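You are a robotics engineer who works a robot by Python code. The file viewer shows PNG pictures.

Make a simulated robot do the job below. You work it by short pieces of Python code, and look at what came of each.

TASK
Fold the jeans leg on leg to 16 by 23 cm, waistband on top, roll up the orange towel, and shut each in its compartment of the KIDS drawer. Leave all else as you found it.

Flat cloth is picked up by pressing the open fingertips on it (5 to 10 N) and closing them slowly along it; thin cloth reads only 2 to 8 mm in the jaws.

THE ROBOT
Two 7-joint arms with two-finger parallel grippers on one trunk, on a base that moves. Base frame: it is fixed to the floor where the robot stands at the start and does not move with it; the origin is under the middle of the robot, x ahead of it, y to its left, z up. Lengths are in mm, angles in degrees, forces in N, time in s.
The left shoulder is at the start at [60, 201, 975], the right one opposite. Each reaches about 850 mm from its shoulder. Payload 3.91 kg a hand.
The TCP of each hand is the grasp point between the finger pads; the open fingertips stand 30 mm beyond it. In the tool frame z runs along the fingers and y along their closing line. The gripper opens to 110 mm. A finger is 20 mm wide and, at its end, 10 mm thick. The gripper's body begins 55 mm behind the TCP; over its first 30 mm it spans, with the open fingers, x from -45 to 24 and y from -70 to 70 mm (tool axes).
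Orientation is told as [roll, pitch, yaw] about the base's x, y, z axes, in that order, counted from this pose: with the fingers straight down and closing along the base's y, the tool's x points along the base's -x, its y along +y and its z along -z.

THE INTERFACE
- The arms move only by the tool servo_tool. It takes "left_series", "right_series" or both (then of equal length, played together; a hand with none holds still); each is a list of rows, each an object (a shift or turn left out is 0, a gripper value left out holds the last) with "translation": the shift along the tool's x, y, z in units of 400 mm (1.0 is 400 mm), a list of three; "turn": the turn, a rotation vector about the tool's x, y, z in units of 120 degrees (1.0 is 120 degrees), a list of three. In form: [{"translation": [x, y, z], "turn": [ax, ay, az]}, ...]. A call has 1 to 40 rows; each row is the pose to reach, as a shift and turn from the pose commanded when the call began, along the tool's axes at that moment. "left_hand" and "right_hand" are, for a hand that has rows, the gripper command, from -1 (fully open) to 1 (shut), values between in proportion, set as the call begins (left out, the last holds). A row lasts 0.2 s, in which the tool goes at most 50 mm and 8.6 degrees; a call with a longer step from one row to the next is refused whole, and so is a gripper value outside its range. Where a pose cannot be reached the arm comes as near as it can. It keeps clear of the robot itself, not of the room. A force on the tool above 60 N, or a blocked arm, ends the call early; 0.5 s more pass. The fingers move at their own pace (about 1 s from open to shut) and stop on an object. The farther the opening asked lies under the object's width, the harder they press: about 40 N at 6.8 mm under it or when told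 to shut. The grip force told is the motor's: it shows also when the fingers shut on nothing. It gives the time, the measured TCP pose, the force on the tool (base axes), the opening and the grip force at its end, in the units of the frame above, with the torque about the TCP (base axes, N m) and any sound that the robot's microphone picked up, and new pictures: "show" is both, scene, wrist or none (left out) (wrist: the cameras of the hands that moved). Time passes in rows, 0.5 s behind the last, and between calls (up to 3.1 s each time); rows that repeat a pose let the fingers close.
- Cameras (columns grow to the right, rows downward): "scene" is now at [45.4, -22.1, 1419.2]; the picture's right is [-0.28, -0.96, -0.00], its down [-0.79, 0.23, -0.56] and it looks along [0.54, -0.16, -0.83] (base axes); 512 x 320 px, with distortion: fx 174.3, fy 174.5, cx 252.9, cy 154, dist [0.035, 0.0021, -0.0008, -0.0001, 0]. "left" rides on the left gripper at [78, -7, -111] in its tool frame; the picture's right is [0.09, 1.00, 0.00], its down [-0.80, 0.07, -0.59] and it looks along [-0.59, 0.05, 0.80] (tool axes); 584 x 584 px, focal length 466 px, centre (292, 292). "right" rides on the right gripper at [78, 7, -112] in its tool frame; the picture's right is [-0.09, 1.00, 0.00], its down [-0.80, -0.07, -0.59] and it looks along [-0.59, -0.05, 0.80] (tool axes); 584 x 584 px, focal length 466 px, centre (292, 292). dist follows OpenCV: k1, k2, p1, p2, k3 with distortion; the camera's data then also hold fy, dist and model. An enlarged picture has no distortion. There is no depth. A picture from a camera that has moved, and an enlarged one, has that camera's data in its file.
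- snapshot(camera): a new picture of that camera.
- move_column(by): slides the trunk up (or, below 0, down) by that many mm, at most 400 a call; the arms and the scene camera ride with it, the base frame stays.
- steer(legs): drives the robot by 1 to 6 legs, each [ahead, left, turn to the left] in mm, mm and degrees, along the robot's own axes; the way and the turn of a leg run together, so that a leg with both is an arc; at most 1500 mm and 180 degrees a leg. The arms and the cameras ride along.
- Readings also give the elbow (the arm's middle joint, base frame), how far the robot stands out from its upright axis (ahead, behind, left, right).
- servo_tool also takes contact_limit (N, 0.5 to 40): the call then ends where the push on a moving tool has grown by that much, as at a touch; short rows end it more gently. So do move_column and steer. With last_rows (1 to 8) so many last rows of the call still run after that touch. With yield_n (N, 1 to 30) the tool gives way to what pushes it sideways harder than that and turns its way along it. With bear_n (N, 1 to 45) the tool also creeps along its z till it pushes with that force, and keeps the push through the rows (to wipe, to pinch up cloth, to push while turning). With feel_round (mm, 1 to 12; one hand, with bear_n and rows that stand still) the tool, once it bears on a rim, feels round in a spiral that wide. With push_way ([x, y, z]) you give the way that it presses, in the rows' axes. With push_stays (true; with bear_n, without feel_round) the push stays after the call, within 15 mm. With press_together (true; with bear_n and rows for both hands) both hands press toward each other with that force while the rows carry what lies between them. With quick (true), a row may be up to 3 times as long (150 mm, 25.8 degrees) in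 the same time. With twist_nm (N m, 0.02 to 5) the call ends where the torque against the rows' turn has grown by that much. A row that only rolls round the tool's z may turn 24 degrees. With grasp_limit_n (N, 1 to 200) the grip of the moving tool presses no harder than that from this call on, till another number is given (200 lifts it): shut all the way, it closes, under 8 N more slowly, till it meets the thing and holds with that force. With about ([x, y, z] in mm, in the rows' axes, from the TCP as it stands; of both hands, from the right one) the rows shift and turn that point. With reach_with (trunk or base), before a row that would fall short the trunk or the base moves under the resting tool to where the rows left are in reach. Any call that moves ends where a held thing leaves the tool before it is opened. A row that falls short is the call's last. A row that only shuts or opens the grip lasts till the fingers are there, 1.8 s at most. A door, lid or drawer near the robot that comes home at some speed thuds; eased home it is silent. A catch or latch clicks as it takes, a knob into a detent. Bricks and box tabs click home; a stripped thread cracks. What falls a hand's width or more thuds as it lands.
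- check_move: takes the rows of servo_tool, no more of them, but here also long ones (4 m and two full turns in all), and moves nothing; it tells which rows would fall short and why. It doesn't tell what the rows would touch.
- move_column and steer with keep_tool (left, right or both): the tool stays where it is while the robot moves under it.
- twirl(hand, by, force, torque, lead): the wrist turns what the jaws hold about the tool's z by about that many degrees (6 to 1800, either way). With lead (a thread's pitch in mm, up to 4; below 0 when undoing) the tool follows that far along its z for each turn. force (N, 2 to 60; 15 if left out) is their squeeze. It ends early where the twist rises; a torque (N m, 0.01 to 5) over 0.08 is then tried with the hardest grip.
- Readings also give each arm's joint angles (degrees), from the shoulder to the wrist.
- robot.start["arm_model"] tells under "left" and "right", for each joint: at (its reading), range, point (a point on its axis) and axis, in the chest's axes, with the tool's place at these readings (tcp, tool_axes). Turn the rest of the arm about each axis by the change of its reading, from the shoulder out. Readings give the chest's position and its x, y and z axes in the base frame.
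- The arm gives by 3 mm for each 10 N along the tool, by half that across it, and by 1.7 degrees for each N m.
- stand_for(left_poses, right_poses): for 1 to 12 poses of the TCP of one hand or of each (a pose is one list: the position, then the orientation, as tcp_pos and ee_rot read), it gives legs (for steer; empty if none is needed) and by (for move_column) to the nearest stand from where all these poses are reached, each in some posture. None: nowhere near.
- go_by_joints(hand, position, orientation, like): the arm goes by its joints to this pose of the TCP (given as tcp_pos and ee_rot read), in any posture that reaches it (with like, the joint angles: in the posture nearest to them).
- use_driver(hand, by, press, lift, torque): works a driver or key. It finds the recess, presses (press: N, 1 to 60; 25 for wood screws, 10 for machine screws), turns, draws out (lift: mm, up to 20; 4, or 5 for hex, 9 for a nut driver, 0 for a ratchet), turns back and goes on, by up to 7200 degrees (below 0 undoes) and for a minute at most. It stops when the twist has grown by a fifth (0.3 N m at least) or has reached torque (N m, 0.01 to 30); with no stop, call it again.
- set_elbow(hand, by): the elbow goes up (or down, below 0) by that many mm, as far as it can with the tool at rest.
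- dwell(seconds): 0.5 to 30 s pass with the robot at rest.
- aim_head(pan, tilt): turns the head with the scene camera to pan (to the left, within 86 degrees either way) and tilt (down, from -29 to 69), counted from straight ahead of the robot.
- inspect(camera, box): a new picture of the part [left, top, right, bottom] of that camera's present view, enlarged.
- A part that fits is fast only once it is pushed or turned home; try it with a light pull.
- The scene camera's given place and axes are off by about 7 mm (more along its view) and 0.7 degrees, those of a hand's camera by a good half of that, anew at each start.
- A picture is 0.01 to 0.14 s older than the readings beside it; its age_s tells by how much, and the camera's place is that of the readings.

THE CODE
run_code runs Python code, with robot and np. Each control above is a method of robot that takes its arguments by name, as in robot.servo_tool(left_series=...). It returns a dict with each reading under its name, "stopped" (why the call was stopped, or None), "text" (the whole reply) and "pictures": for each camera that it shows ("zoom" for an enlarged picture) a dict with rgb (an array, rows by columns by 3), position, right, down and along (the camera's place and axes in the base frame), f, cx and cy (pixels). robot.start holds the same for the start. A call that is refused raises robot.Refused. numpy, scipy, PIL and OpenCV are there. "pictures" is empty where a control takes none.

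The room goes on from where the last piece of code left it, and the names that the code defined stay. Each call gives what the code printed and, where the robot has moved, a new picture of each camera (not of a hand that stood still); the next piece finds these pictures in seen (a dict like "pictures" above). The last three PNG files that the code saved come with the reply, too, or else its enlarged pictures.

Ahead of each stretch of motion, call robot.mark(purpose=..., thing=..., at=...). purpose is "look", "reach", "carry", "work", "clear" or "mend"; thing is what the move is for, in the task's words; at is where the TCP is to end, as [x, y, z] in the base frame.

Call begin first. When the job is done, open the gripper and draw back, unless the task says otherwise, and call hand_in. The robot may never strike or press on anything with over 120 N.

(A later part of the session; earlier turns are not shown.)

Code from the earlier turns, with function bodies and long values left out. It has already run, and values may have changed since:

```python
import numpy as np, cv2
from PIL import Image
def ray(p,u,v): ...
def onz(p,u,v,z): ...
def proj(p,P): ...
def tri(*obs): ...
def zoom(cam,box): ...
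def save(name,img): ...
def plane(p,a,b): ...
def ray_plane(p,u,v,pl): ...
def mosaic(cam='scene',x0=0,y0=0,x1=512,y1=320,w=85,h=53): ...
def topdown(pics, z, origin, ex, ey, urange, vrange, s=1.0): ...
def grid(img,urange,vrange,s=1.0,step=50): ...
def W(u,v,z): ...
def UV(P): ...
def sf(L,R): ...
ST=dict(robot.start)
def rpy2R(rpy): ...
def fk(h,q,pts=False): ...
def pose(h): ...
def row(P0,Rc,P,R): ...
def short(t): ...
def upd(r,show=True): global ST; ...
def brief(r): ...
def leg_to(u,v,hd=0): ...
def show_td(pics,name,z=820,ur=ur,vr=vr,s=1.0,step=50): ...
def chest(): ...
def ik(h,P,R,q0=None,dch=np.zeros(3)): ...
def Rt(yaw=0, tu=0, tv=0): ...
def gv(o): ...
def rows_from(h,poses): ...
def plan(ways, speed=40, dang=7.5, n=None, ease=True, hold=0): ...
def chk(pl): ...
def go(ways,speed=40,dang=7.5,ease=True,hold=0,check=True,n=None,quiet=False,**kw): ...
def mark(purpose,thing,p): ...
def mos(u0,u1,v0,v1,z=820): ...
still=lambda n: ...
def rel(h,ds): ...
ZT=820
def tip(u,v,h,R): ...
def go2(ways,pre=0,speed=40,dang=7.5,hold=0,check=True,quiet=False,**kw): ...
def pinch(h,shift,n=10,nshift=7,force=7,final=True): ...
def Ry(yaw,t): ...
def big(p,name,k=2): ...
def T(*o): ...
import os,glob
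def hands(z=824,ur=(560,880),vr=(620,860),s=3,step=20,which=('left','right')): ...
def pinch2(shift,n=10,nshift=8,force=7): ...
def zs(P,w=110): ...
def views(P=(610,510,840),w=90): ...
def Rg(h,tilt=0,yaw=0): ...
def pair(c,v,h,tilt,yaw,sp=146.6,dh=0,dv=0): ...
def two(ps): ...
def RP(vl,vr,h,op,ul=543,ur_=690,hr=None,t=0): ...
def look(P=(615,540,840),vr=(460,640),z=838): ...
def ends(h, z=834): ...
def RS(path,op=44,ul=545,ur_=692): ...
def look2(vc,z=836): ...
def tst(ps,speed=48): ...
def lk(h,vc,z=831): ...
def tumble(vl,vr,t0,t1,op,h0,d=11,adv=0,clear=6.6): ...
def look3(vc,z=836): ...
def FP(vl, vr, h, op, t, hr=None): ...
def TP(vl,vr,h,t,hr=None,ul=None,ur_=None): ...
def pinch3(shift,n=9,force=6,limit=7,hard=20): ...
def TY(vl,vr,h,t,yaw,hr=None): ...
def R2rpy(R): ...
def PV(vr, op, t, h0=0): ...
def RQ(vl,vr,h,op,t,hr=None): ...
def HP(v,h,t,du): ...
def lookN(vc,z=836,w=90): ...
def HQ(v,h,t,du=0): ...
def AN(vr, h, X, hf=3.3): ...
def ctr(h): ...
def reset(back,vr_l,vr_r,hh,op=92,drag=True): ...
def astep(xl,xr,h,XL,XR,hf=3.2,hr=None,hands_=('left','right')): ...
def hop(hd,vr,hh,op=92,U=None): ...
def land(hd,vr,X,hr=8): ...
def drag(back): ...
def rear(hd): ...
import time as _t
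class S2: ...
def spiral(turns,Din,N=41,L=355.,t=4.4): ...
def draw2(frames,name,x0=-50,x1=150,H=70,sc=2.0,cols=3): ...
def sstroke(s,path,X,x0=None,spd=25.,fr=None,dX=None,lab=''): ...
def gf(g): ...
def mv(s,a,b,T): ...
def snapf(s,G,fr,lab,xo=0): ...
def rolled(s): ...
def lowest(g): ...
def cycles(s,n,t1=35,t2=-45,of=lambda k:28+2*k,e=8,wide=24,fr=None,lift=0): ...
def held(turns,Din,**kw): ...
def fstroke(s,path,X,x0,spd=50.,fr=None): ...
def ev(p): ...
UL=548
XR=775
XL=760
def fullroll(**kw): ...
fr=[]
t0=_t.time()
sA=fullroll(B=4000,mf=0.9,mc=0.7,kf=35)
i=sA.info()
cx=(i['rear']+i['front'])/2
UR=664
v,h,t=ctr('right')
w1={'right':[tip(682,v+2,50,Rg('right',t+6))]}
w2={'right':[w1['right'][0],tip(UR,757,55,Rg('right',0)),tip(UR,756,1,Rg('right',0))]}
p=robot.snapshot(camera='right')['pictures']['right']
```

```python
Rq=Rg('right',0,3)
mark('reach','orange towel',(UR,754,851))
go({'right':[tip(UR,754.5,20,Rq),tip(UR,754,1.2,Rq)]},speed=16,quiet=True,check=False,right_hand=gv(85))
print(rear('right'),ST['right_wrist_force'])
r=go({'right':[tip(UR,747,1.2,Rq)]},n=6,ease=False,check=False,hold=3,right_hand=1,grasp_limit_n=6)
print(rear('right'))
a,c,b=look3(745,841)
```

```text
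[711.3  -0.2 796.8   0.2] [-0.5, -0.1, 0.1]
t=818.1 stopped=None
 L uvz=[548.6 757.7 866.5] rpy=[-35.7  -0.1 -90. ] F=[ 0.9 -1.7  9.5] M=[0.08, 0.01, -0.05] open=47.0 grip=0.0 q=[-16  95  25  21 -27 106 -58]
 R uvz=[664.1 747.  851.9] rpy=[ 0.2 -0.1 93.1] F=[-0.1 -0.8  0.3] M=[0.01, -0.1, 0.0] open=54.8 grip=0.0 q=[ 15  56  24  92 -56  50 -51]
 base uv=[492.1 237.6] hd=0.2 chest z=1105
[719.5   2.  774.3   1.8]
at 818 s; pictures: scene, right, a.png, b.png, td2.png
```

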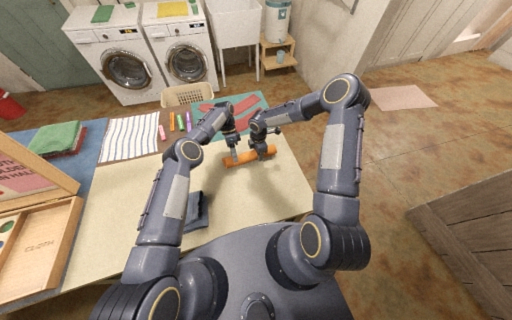

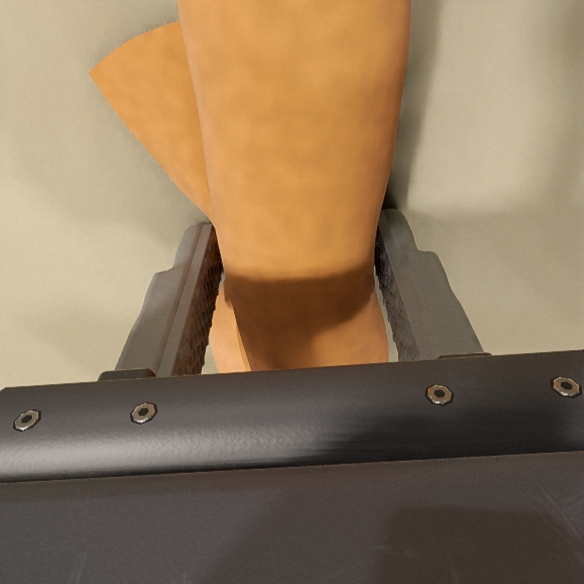

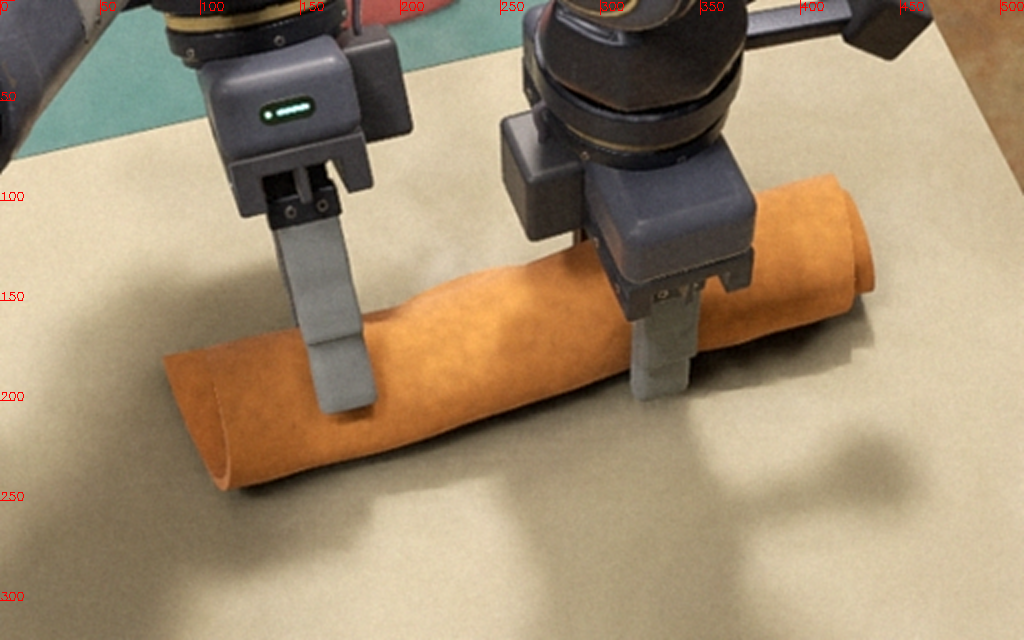

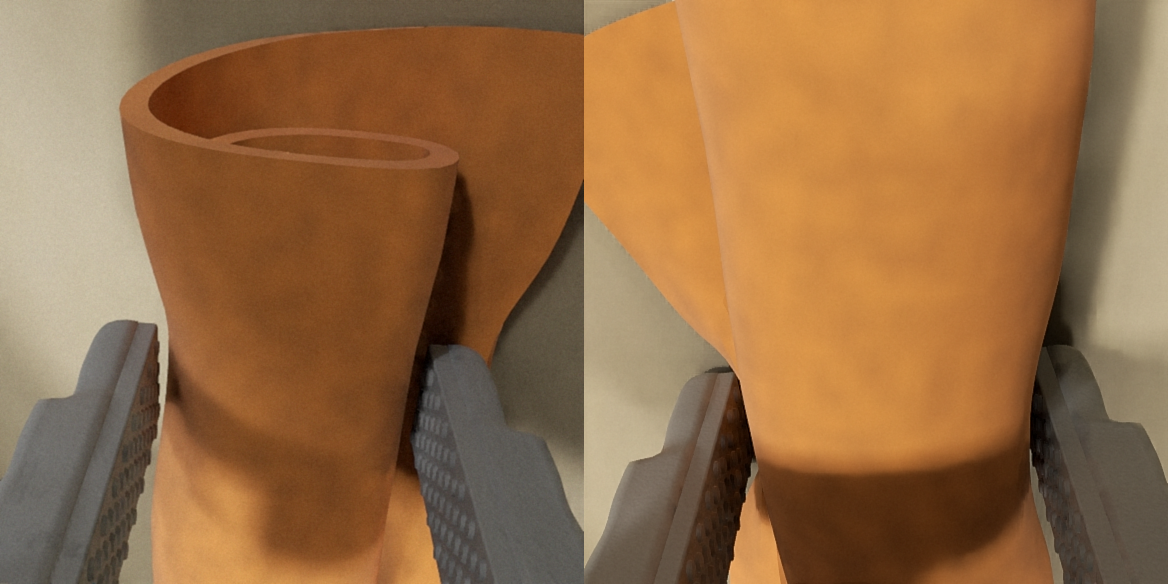

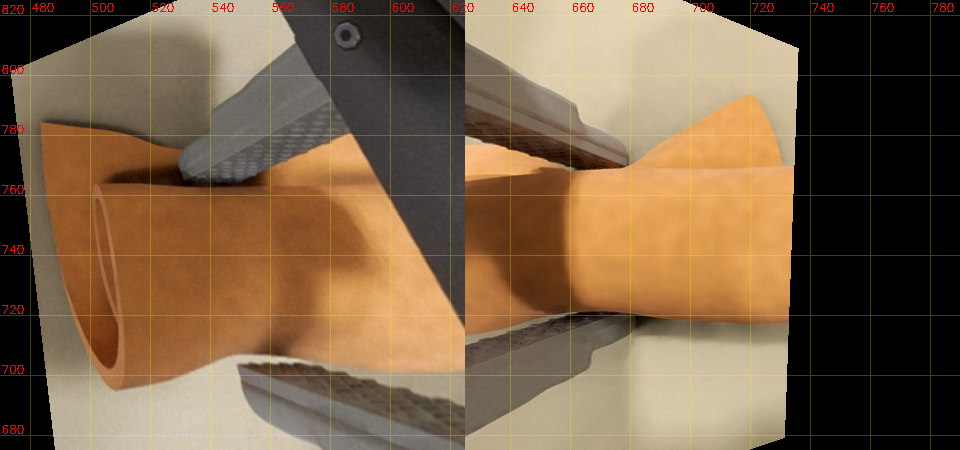

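```python
v,h,t=ctr('left')
mark('clear','orange towel',(UL,750,925))
pl=plan({'left':[tip(UL,v+6,h+14,Rg('left',t+4)),tip(UL-4,v+4,h+55,Rg('left',t+22))]},16,8)
pl['left_series']=still(3)+pl['left_series']
print(chk(pl))
r=upd(robot.servo_tool(**pl,left_hand=gv(54)))
a=zs((625,745,845),85);big(a,'a.png')
```

```text
rows 8 every row is in reach
True
t=821.4 stopped=None
 L uvz=[543.  750.4 923.3] rpy=[-13.7   0.  -90. ] F=[ 0.3 -0.1 -0.2] M=[0.05, 0.02, 0.0] open=53.9 grip=0.0 q=[-15  70  23  60 -33  77 -45]
 R uvz=[664.  747.7 852.1] rpy=[ 0.3 -0.1 93.1] F=[-0.2 -0.3  2.6] M=[0.0, -0.06, 0.0] open=28.4 grip=4.0 q=[ 15  56  24  92 -56  51 -51]
 base uv=[492.1 237.6] hd=0.2 chest z=1105
at 821 s; pictures: scene, right, left, a.png
```

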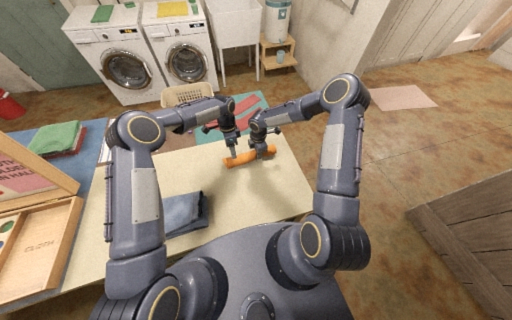

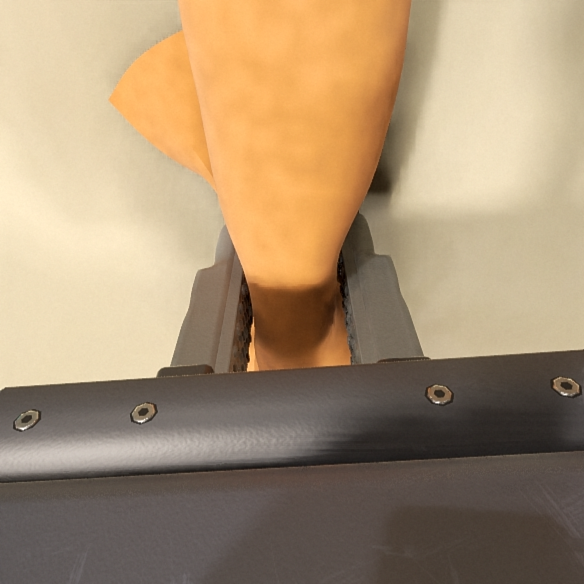

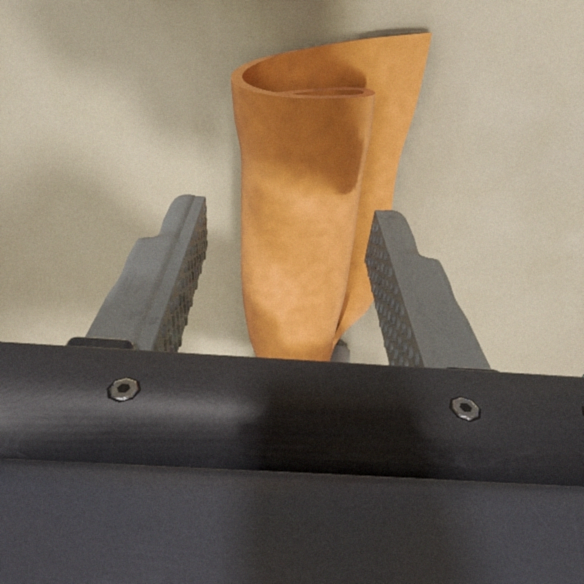

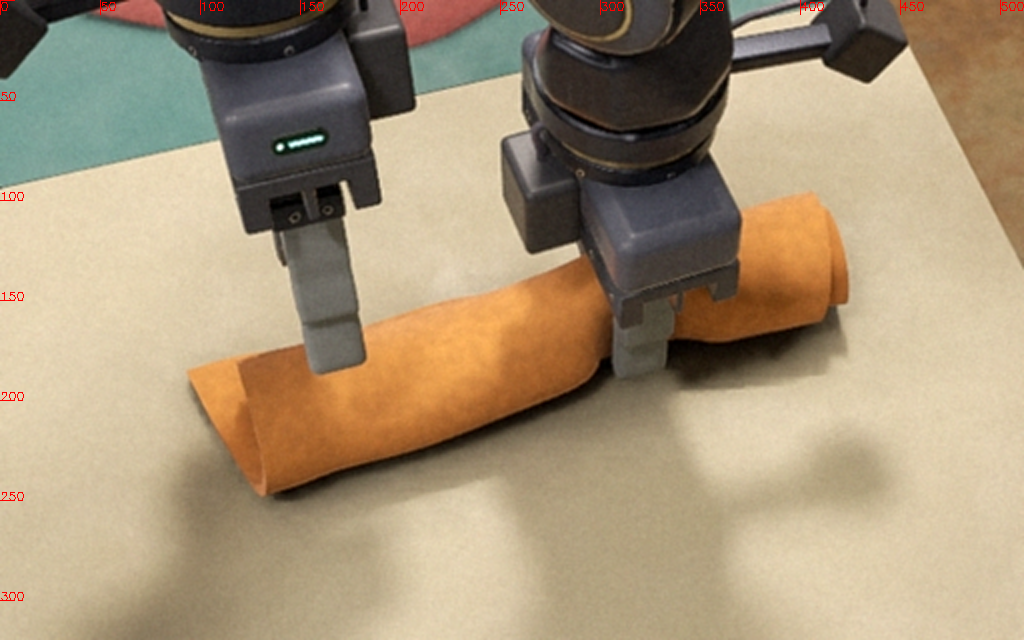

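```python
def camat(hd,u,v,h,t):
    p=tip(u,v,h,Rg(hd,t));P=W(*p[:3]);R=p[3]
    if hd=='left':o,rt,dn,al=[78,-7,-111],[0.09,1,0],[-0.8,0.07,-0.59],[-0.59,0.05,0.8]
    else:o,rt,dn,al=[78,7,-112],[-0.09,1,0],[-0.8,-0.07,-0.59],[-0.59,-0.05,0.8]
    return P+R@o,R@rt,R@dn,R@al
def floorpt(c,px,z=0):
    P,rt,dn,al=c;d=al+rt*(px[0]-292)/466+dn*(px[1]-292)/466;return np.round(UV(P+d*(z-P[2])/d[2]))
c1=camat('left',563,553.5,15.4,-28)
print([floorpt(c1,p) for p in ((52,190),(62,272),(0,305),(90,340),(30,100))])
c2=camat('right',690,558.5,15.4,-28)
print([floorpt(c2,p) for p in ((508,225),(494,355),(520,230))])
print(np.round(UV(np.array([0,0,0.]))))
```

```text
[array([1232., -779.,    0.]), array([1599., -837.,    0.]), array([ 2011., -1384.,     0.]), array([1924., -761.,    0.]), array([ 934., -784.,    0.])]
[array([ -87., -688.,    0.]), array([-776., -781.,    0.]), array([-132., -760.,    0.])]
[0. 0. 0.]
at 821 s; pictures: none, as the robot has not moved
```

```python
b0=UV(np.array([*ST['robot x, y, heading'][:2],0]));print(b0)
def tb(hd,ws,bu,bv,dz=0):
    w=[(x[0]+b0[0]-bu,x[1]+b0[1]-bv,x[2]-dz,x[3]) for x in ws]
    P0,Rc=pose(hd);ps=[]
    pl=plan({hd:w},speed=48,dang=8.4,ease=False);n=len(pl[hd+'_series'])
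    if n>40: pl={k:v[1::2]+[v[-1]] for k,v in pl.items()}
    t=robot.check_move(**pl)['text'];return n,('ok' if 'every row is in reach' in t else t[:200])
for bu,bv in ((492,-180),(492,-230),(430,-230),(560,-150),(560,-200)):
    for pit in (40,55):
        Rk=Rt(0,pit)
        print(bu,bv,pit,tb('left',[(400,300,850,Rt(-30,20)),(353,340,730,Rk),(353,402,705,Rk),(353,52,705,Rk)],bu,bv))
```

```text
[492.1 237.6   0. ]
492 -180 40 (52, "left hand would fall short: row 25, 26, 27 (row 25: the arm would meet the robot's body; short by 30.0 mm and 0.0 degrees; the last pose is in reach with the trunk moved by -400.0 mm; with reach_with ")
492 -180 55 (55, "left hand would fall short: row 26, 27, 28 (row 26: the arm would meet the robot's body; short by 14.0 mm and 0.0 degrees; the last pose is in reach with the trunk moved by -450.0 mm; with reach_with ")
492 -230 40 (52, "left hand would fall short: row 26, 27 (row 26: the arm would meet the robot's body; short by 71.0 mm and 0.0 degrees; the last pose is in reach with the trunk moved by -350.0 mm; with reach_with the ")
492 -230 55 (55, "left hand would fall short: row 27, 28 (row 27: the arm would meet the robot's body; short by 48.0 mm and 0.0 degrees; the last pose is in reach with the trunk moved by -450.0 mm; with reach_with the ")
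430 -230 40 (52, 'left hand would fall short: row 26, 27 (row 26: the arm would meet the other arm; short by 90.0 mm and 0.0 degrees; the last pose is in reach with the trunk moved by -250.0 mm; with reach_with the rob')
430 -230 55 (55, "left hand would fall short: row 27, 28 (row 27: the arm would meet the robot's body; short by 42.0 mm and 0.0 degrees; the last pose is in reach with the trunk moved by -400.0 mm; with reach_with the ")
560 -150 40 (52, "left hand would fall short: row 25, 26, 27 (row 25: the arm would meet the robot's body; short by 59.0 mm and 0.0 degrees; the last pose is in reach with the trunk moved by -450.0 mm; with reach_with ")
560 -150 55 (55, "left hand would fall short: row 26, 27, 28 (row 26: the arm would meet the robot's body; short by 40.0 mm and 0.0 degrees; the last pose is in reach with the trunk moved by -500.0 mm; with reach_with ")
560 -200 40 (52, "left hand would fall short: row 25, 26, 27 (row 25: the arm would meet the robot's body; short by 9.0 mm and 0.0 degrees; the last pose is in reach with the trunk moved by -450.0 mm; with reach_with t")
560 -200 55 (55, "left hand would fall short: row 27, 28 (row 27: the arm would meet the robot's body; short by 73.0 mm and 0.0 degrees; the last pose is in reach with the trunk moved by -500.0 mm; with reach_with the ")
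at 821 s; pictures: scene
```

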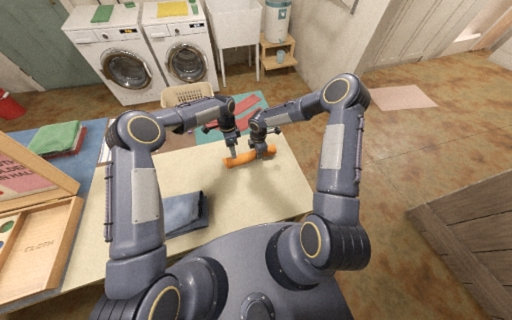

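```python
import re
def tb(hd,ws,bu,bv,dz=0):
    ps=[(W(x[0]+b0[0]-bu,x[1]+b0[1]-bv,x[2]-dz),x[3]) for x in ws]
    t=robot.check_move(**{hd+'_series':rows_from(hd,ps)})['text']
    if 'every row is in reach' in t:return 'ok'
    m=re.search(r'short: row ([\d, ]+).*?\(row \d+: ([^;]*)',t);return (m.group(1).strip(),m.group(2)) if m else t[:150]
def pullway(Rk,z,v0):
    return [(430,330,900,Rt(-40,15)),(353,v0-60,z+30,Rk)]+[(353,v0-d,z,Rk) for d in range(0,401,50)]
for bu,bv in ((400,-280),(520,-280),(620,-200),(700,-100),(700,-200)):
    for dz in (0,-120):
        for pit in (35,55):
            print(bu,bv,dz,pit,tb('left',pullway(Rt(0,pit),705,402),bu,bv,dz))
```

```text
400 -280 0 35 ('10, 11', "the arm would meet the robot's body")
400 -280 0 55 ('10, 11', "the arm would meet the robot's body")
400 -280 -120 35 ('10, 11', "the arm would meet the robot's body")
400 -280 -120 55 ('9, 10, 11', "the arm would meet the robot's body")
520 -280 0 35 ('10, 11', "the arm would meet the robot's body")
520 -280 0 55 ('10, 11', "the arm would meet the robot's body")
520 -280 -120 35 ('10, 11', "the arm would meet the robot's body")
520 -280 -120 55 ('9, 10, 11', "the arm would meet the robot's body")
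620 -200 0 35 ('9, 10, 11', "the arm would meet the robot's body")
620 -200 0 55 ok
620 -200 -120 35 ('10, 11', "the arm would meet the robot's body")
620 -200 -120 55 ('8, 9, 10, 11', "the arm would meet the robot's body")
700 -100 0 35 ok
700 -100 0 55 ok
700 -100 -120 35 ok
700 -100 -120 55 ok
700 -200 0 35 ok
700 -200 0 55 ok
700 -200 -120 35 ok
700 -200 -120 55 ok
at 821 s; pictures: scene
```

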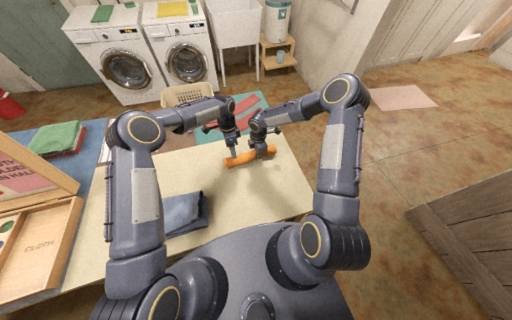

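```python
for bu,bv in ((620,-60),(620,-130),(660,-60),(660,-130),(690,-60)):
    print(bu,bv,[tb('left',pullway(Rt(0,pit),705,402),bu,bv,0) for pit in (35,45,55)])
p=robot.snapshot(camera='scene')['pictures']['scene']
show_td([p],'td1.png',z=0,ur=(300,2300),vr=(-700,1200),s=0.45,step=200)
```

```text
620 -60 [('6, 7, 8, 9, 10, 11', "the arm would meet the robot's body"), ('6, 7, 8, 9, 10, 11', "the arm would meet the robot's body"), 'ok']
620 -130 [('8, 9, 10, 11', "the arm would meet the robot's body"), ('7, 8, 9, 10, 11', "the arm would meet the robot's body"), 'ok']
660 -60 ['ok', 'ok', 'ok']
660 -130 ['ok', 'ok', 'ok']
690 -60 ['ok', 'ok', 'ok']
at 821 s; pictures: scene, td1.png
```

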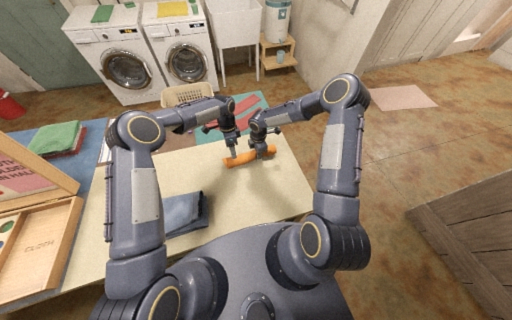

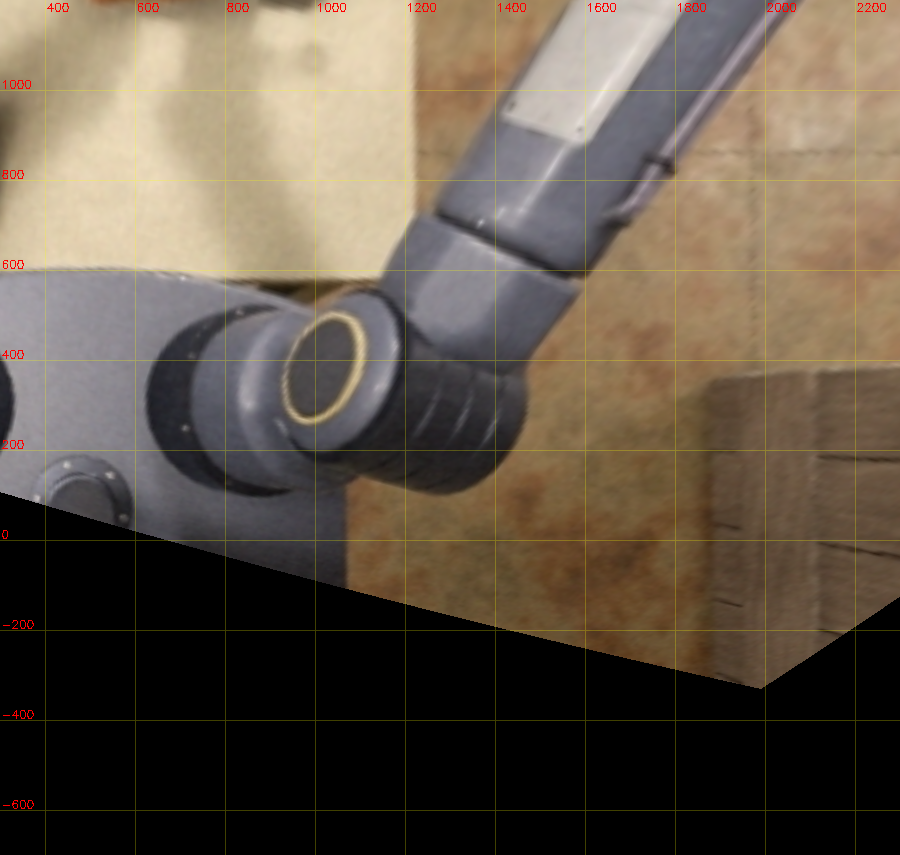

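```python
mark('carry','orange towel',(664,690,945))
w={'right':[(664,745,880,Rg('right',0,3)),(664,690,945,Rg('right',0,3))],'left':[(505,742,945,Rt(-85,-8)),(330,660,985,Rt(-25,22))]}
r=go(w,speed=36,dang=8,left_hand=gv(56))
a=zs((625,690,910),110);big(a,'a.png')
```

```text
rows 11 every row is in reach
t=824.1 stopped=None
 L uvz=[329.4 660.9 985.1] rpy=[  9.3 -19.6 -26.6] F=[-0.   0.5  0. ] M=[-0.02, 0.07, 0.01] open=56.8 grip=0.1 q=[-20  22  -9 125 -54  24  32]
 R uvz=[663.1 689.8 945. ] rpy=[ 0.   0.  92.9] F=[-0.  -0.4 -0.3] M=[0.0, -0.06, 0.0] open=23.8 grip=7.2 q=[ 15  39  29 105 -48  54 -50]
 base uv=[492.1 237.6] hd=0.2 chest z=1105
at 825 s; pictures: scene, right, left, a.png
```

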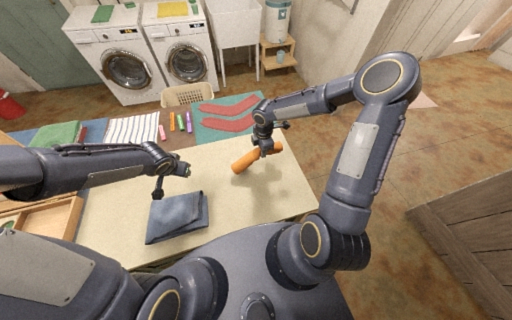

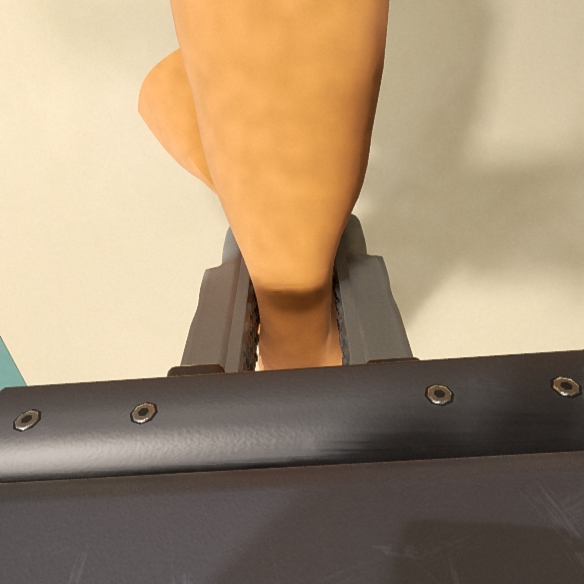

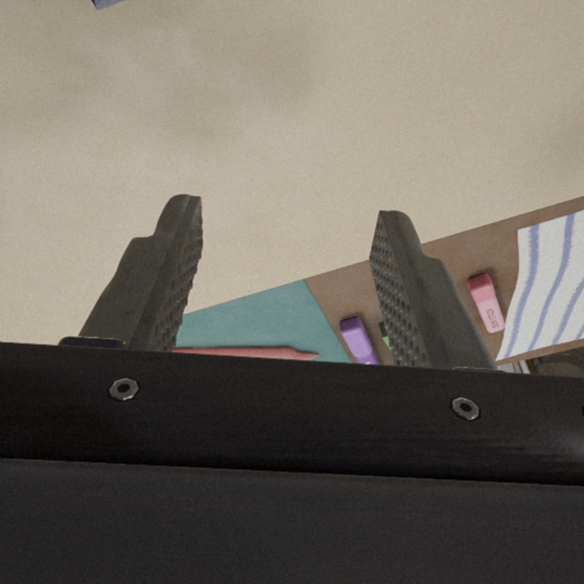

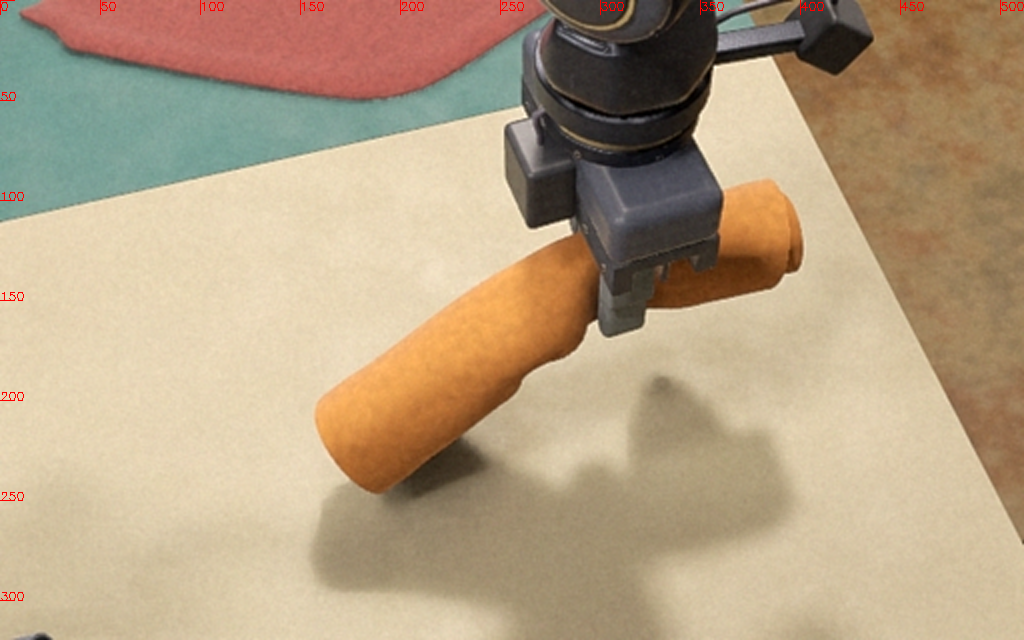

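```python
Rq=Rg('right',0,3)
mark('mend','orange towel',(682,690,853))
r=go({'right':[(676,690,890,Rq),(684,690,853.5,Rq)]},speed=18,quiet=True)
print(ST['right_wrist_force'])
r=upd(robot.servo_tool(right_series=still(5),right_hand=gv(70),grasp_limit_n=200))
a=zs((640,690,845),90);big(a,'a.png')
p=robot.snapshot(camera='right')['pictures']['right'];show_td([p],'td2.png',z=841,ur=(600,790),vr=(630,760),s=4.5,step=10)
```

```text
rows 7 every row is in reach
[-0.6, 0.4, 1.7]
t=828.3 stopped=None
 L uvz=[329.8 660.7 984.5] rpy=[  9.3 -19.5 -26.7] F=[-0.3  0.3  0.2] M=[-0.04, 0.05, 0.0] open=56.8 grip=0.1 q=[-20  22  -9 125 -54  24  32]
 R uvz=[684.4 689.7 853.7] rpy=[ 0.  -0.1 92.9] F=[ 0.  -0.5  0.4] M=[0.02, -0.08, 0.02] open=69.6 grip=0.0 q=[ 18  49  22 105 -59  44 -46]
 base uv=[492.1 237.6] hd=0.2 chest z=1105
at 828 s; pictures: scene, right, a.png, td2.png
```

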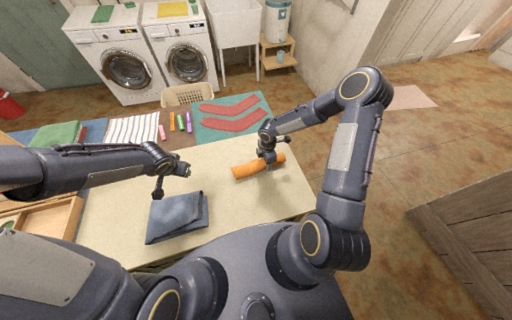

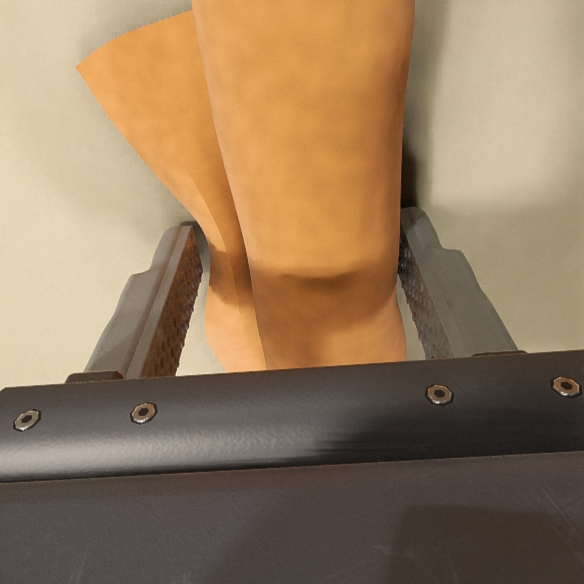

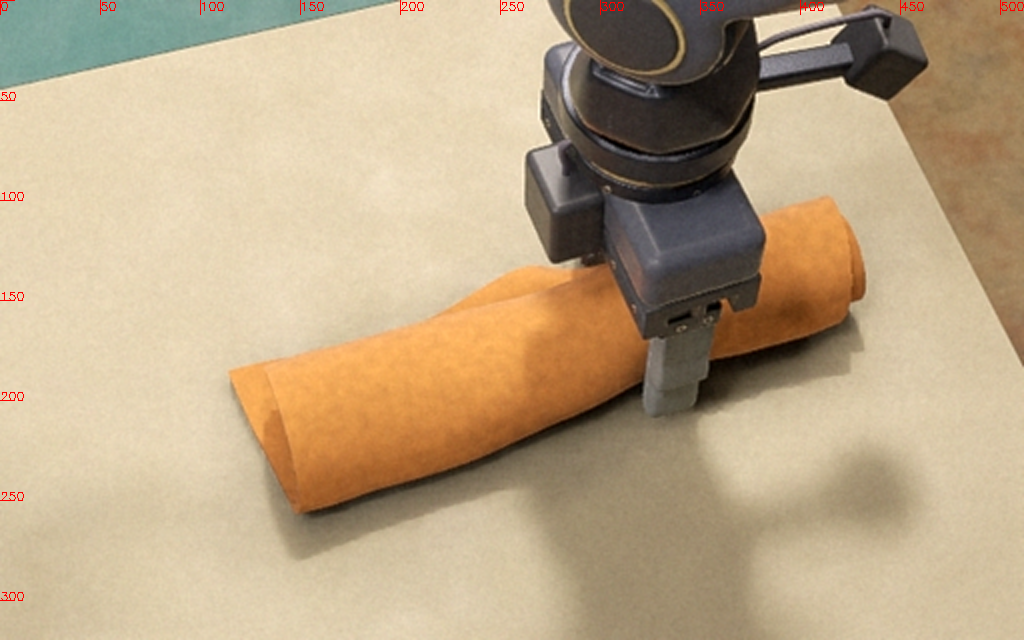

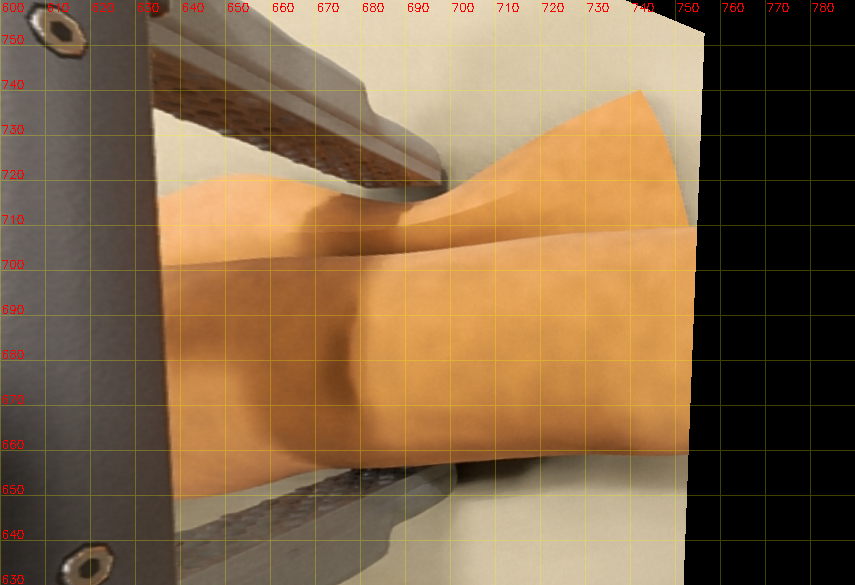

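```python
Rq=Rg('right',0,4)
mark('reach','orange towel',(638,686,851.5))
r=go({'right':[(668,688.5,852.5,Rq),(638,686,851.5,Rq)]},speed=16,quiet=True,right_hand=gv(77))
a=zs((640,690,845),90);big(a,'a.png')
p=robot.snapshot(camera='right')['pictures']['right'];show_td([p],'td2.png',z=841,ur=(560,750),vr=(625,755),s=4.5,step=10)
print(rear('right'),ST['right_wrist_force'])
```

```text
rows 4 every row is in reach
[647.2   0.4 723.8   0.4] [-0.4, -0.4, 0.2]
at 830 s; pictures: scene, right, a.png, td2.png
```

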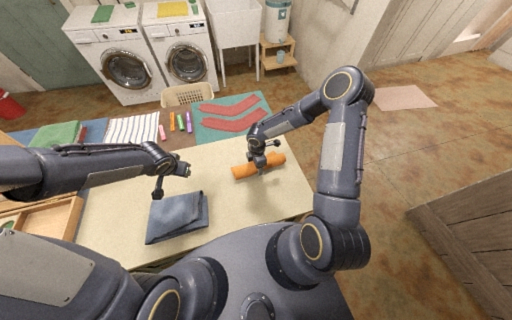

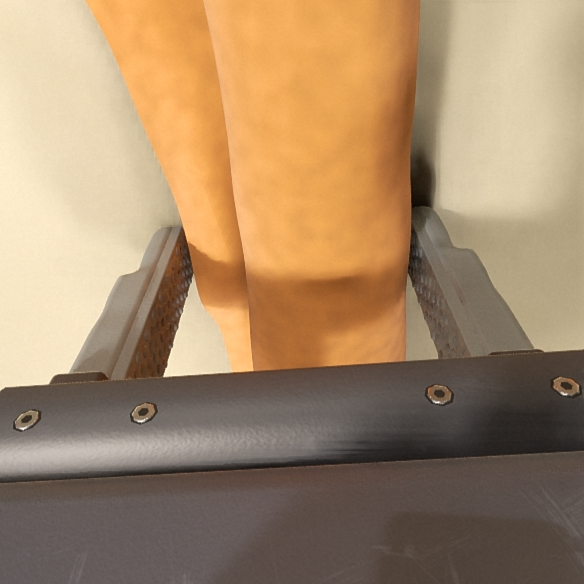

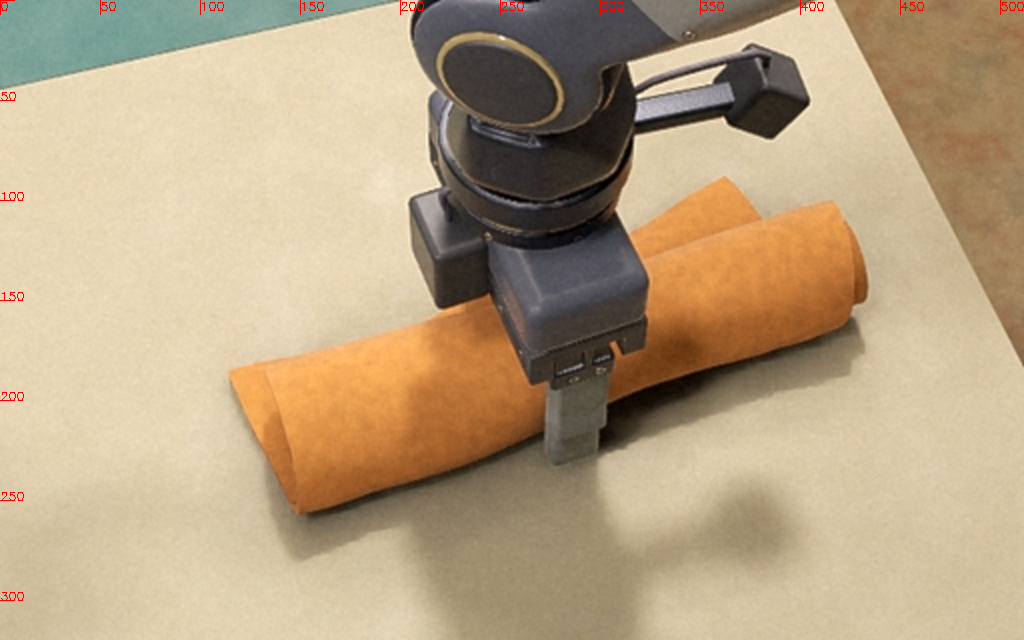

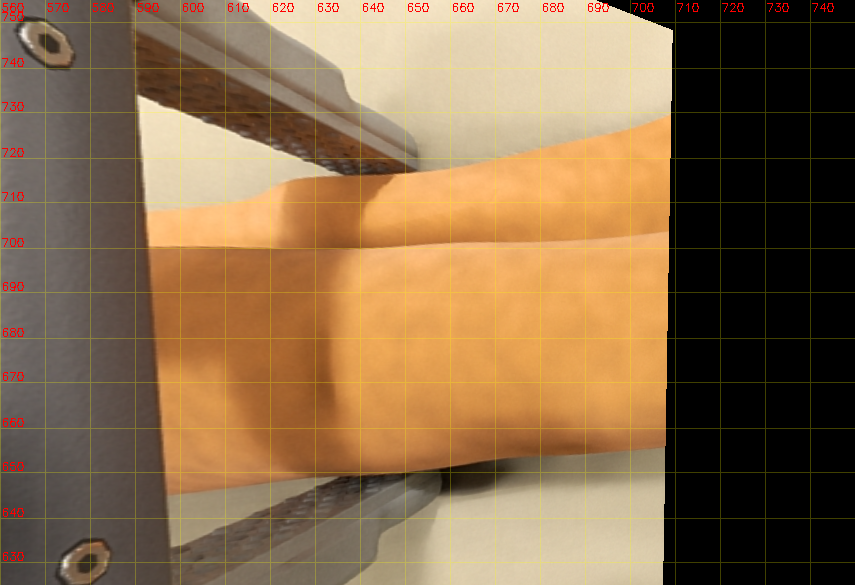

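```python
UL=541
mark('mend','orange towel',(UL,675,908))
r=go({'left':[(470,670,950,Rt(-70,4)),tip(UL,674,58,Rg('left',-1))]},speed=36,dang=8,quiet=True,left_hand=gv(92))
print(rear('left'))
lk('left',680,841)
p=robot.snapshot(camera='left')['pictures']['left'];show_td([p],'td3.png',z=824,ur=(470,650),vr=(670,760),s=4,step=10)
```

```text
rows 10 every row is in reach
[629.   57.7 720.9  56.1]
at 832 s; pictures: scene, left, td2.png, a.png, td3.png
```

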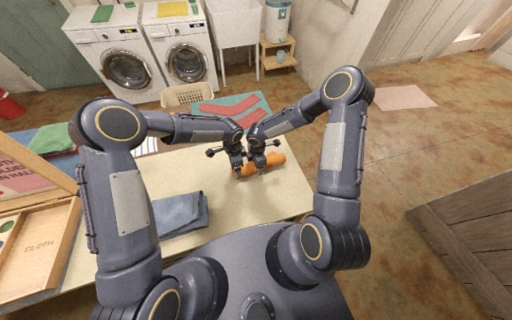

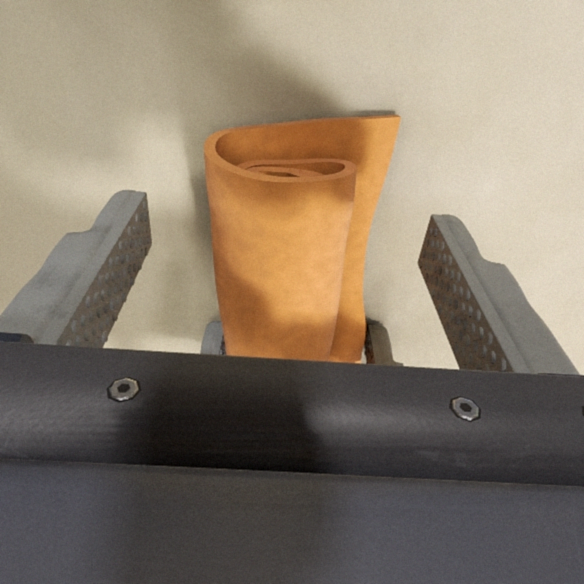

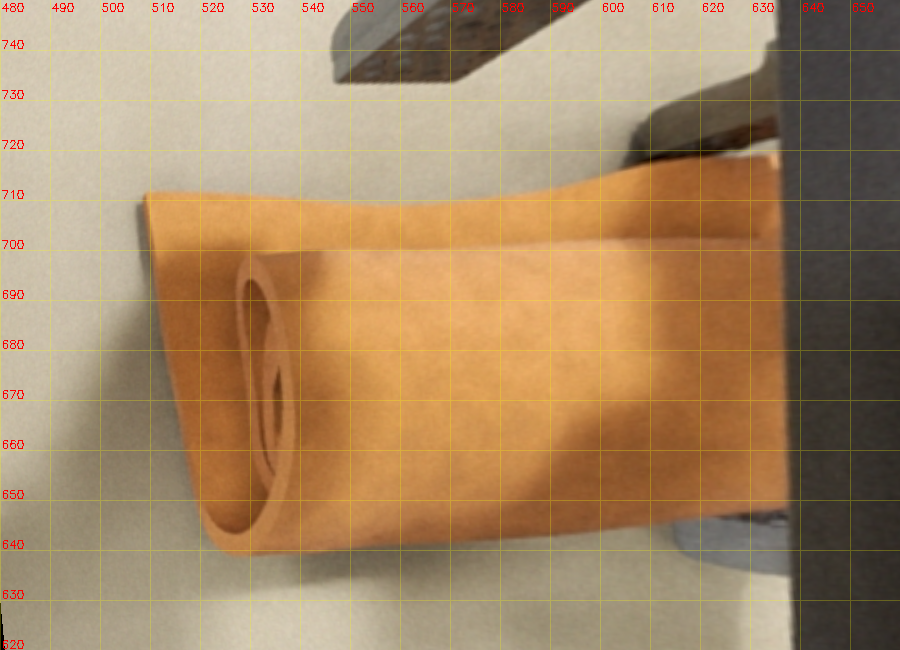

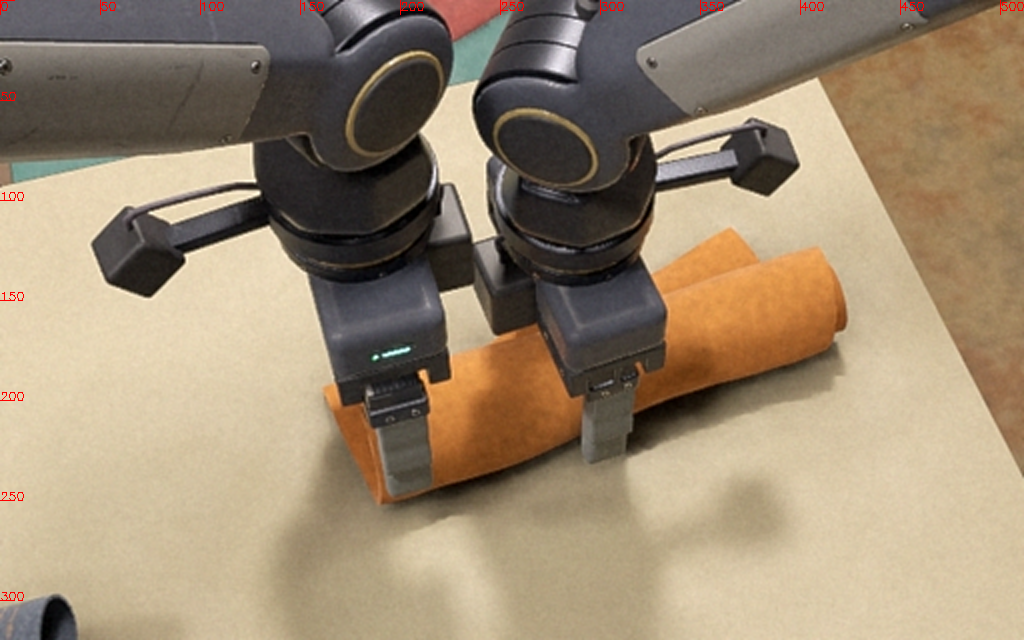

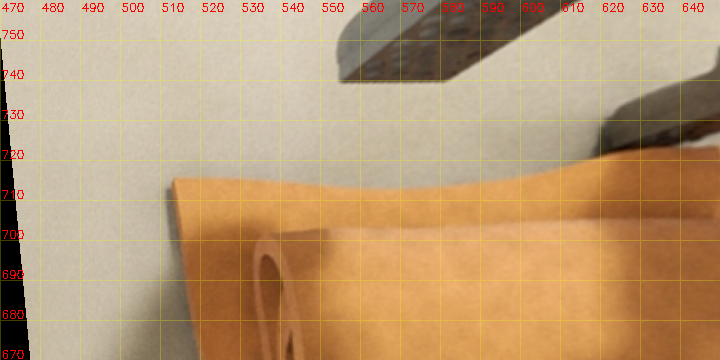

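```python
UL,UR=566,712
mark('mend','orange towel',(UR,692,861))
w={'right':[tip(646,686.5,9,Rg('right',4,3)),tip(680,690,11,Rg('right',4,2)),tip(UR,693,11,Rg('right',4,0))],
   'left':[tip(541,674,58,Rg('left',-1)),tip(552,674,57,Rg('left',-1)),tip(UL,674,56,Rg('left',-1))]}
r=go(w,speed=16,quiet=True,left_hand=gv(76))
print(rear('left'),rear('right'))
a,c,b=look3(690,841)
H=hands(z=824,ur=(490,790),vr=(680,770),s=3,step=10)
l=np.array(Image.open('td2.png'));rr=np.array(Image.open('td3.png'));save('td1.png',np.hstack([l[:,:450],rr[:,450:]]));os.remove('td3.png');os.remove('b.png')
H=hands(z=841,ur=(490,790),vr=(620,770),s=3,step=10)
l=np.array(Image.open('td2.png'));rr=np.array(Image.open('td3.png'));save('td2.png',np.hstack([l[:,:450],rr[:,450:]]));os.remove('td3.png')
```

```text
rows 6 every row is in reach
[635.2  57.1 710.8  55.7] [655.4   8.2 731.8  13.3]
at 834 s; pictures: scene, right, left, a.png, td1.png, td2.png
```

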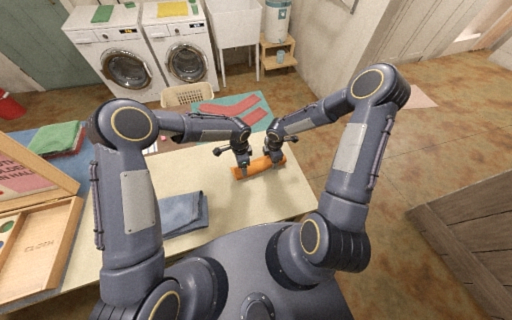

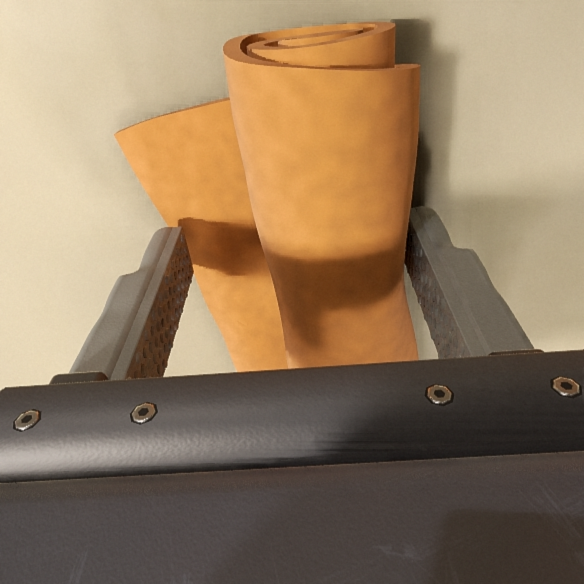

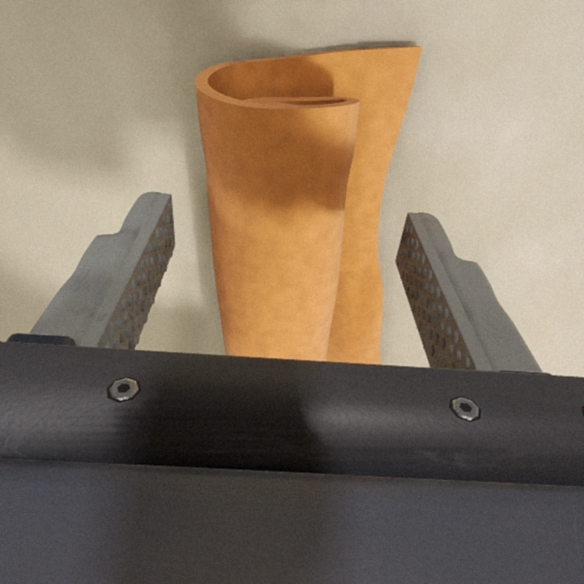

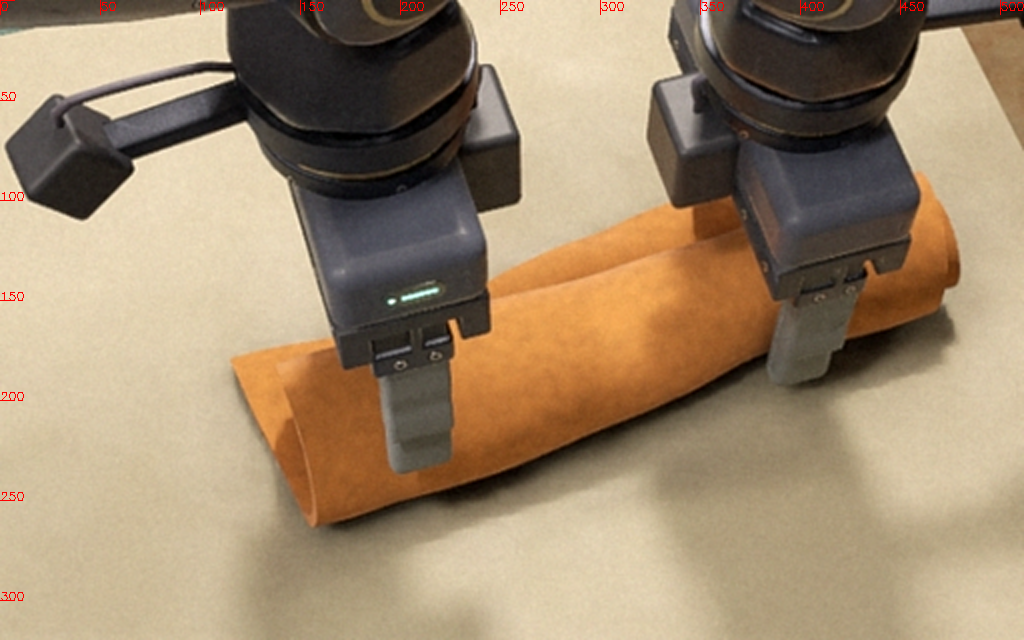

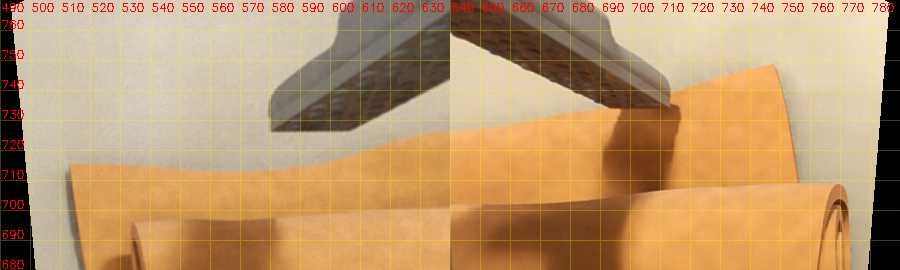

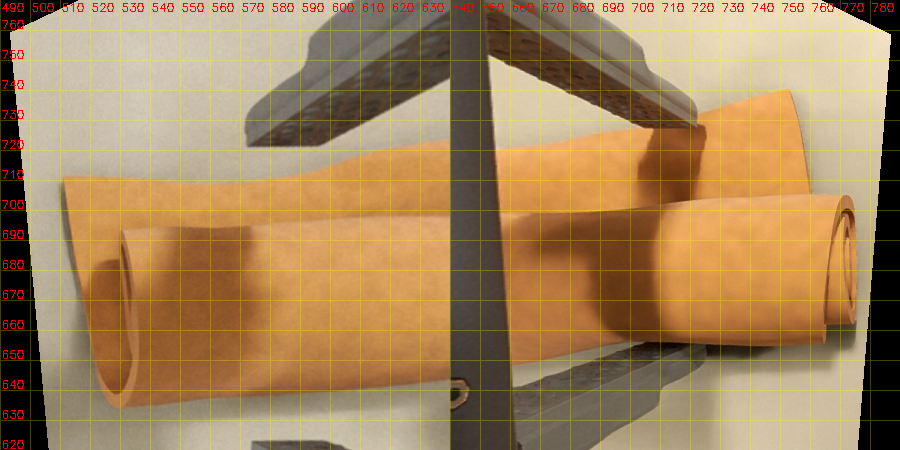

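```python
def bstep(ps,hi=3.2):
    w={};kw={}
    for hd,(x,h,X) in ps.items():
        U=UL if hd=='left' else UR;t=-np.arctan2(h-hi,X-x);hi2=max(hi,7*np.sin(-t)-0.3);t=-np.arctan2(h-hi2,X-x)
        w[hd]=[tip(U,(x+X)/2,(h+hi2)/2,Rg(hd,np.degrees(t)))];kw[hd+'_hand']=gv(np.hypot(X-x,h-hi2))
    r=go(w,n=1,ease=False,check=False,quiet=True,**kw)
    print([(round(ST[k+'_opening']),round(float(ST[k+'_wrist_force'][2]),1),round(ctr(k)[2])) for k in ('left','right')],r['stopped'])
XL,XR=707.5,732
mark('reach','orange towel',(UL,671,854))
w={'left':[tip(UL,671.3,16,Rg('left',-1)),tip(UL,671.3,3.3,Rg('left',-1))],'right':[tip(UR,693.5,9,Rg('right',2)),tip(UR,693.5,4,Rg('right',-1.5))]}
go(w,speed=13,quiet=True,check=False,left_hand=gv(72.5))
print(rear('left'),rear('right'),ST['left_wrist_force'],ST['right_wrist_force'])
mark('work','orange towel',(UL,695,865))
for l_,r_ in (((641,8),(663,10)),((648,16),(672,18)),((655,23),(682,26))):
    bstep({'left':(*l_,XL),'right':(*r_,XR)})
print(rear('left'),rear('right'))
a,c,b=look3(690,841)
```

```text
[635.8   4.5 708.6   3.5] [654.5   5.5 731.1   3.7] [-0.1, 0.4, 2.0] [-0.1, -0.1, 1.9]
[(67, 2.4, -4), (70, 3.2, -5)] None
[(61, 3.9, -12), (62, 6.1, -14)] None
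[(56, 6.9, -21), (54, 14.1, -25)] None
[655.1  24.1 707.5   4.4] [682.6  28.8 731.8   6.1]
at 839 s; pictures: scene, right, left, a.png, b.png, td2.png
```

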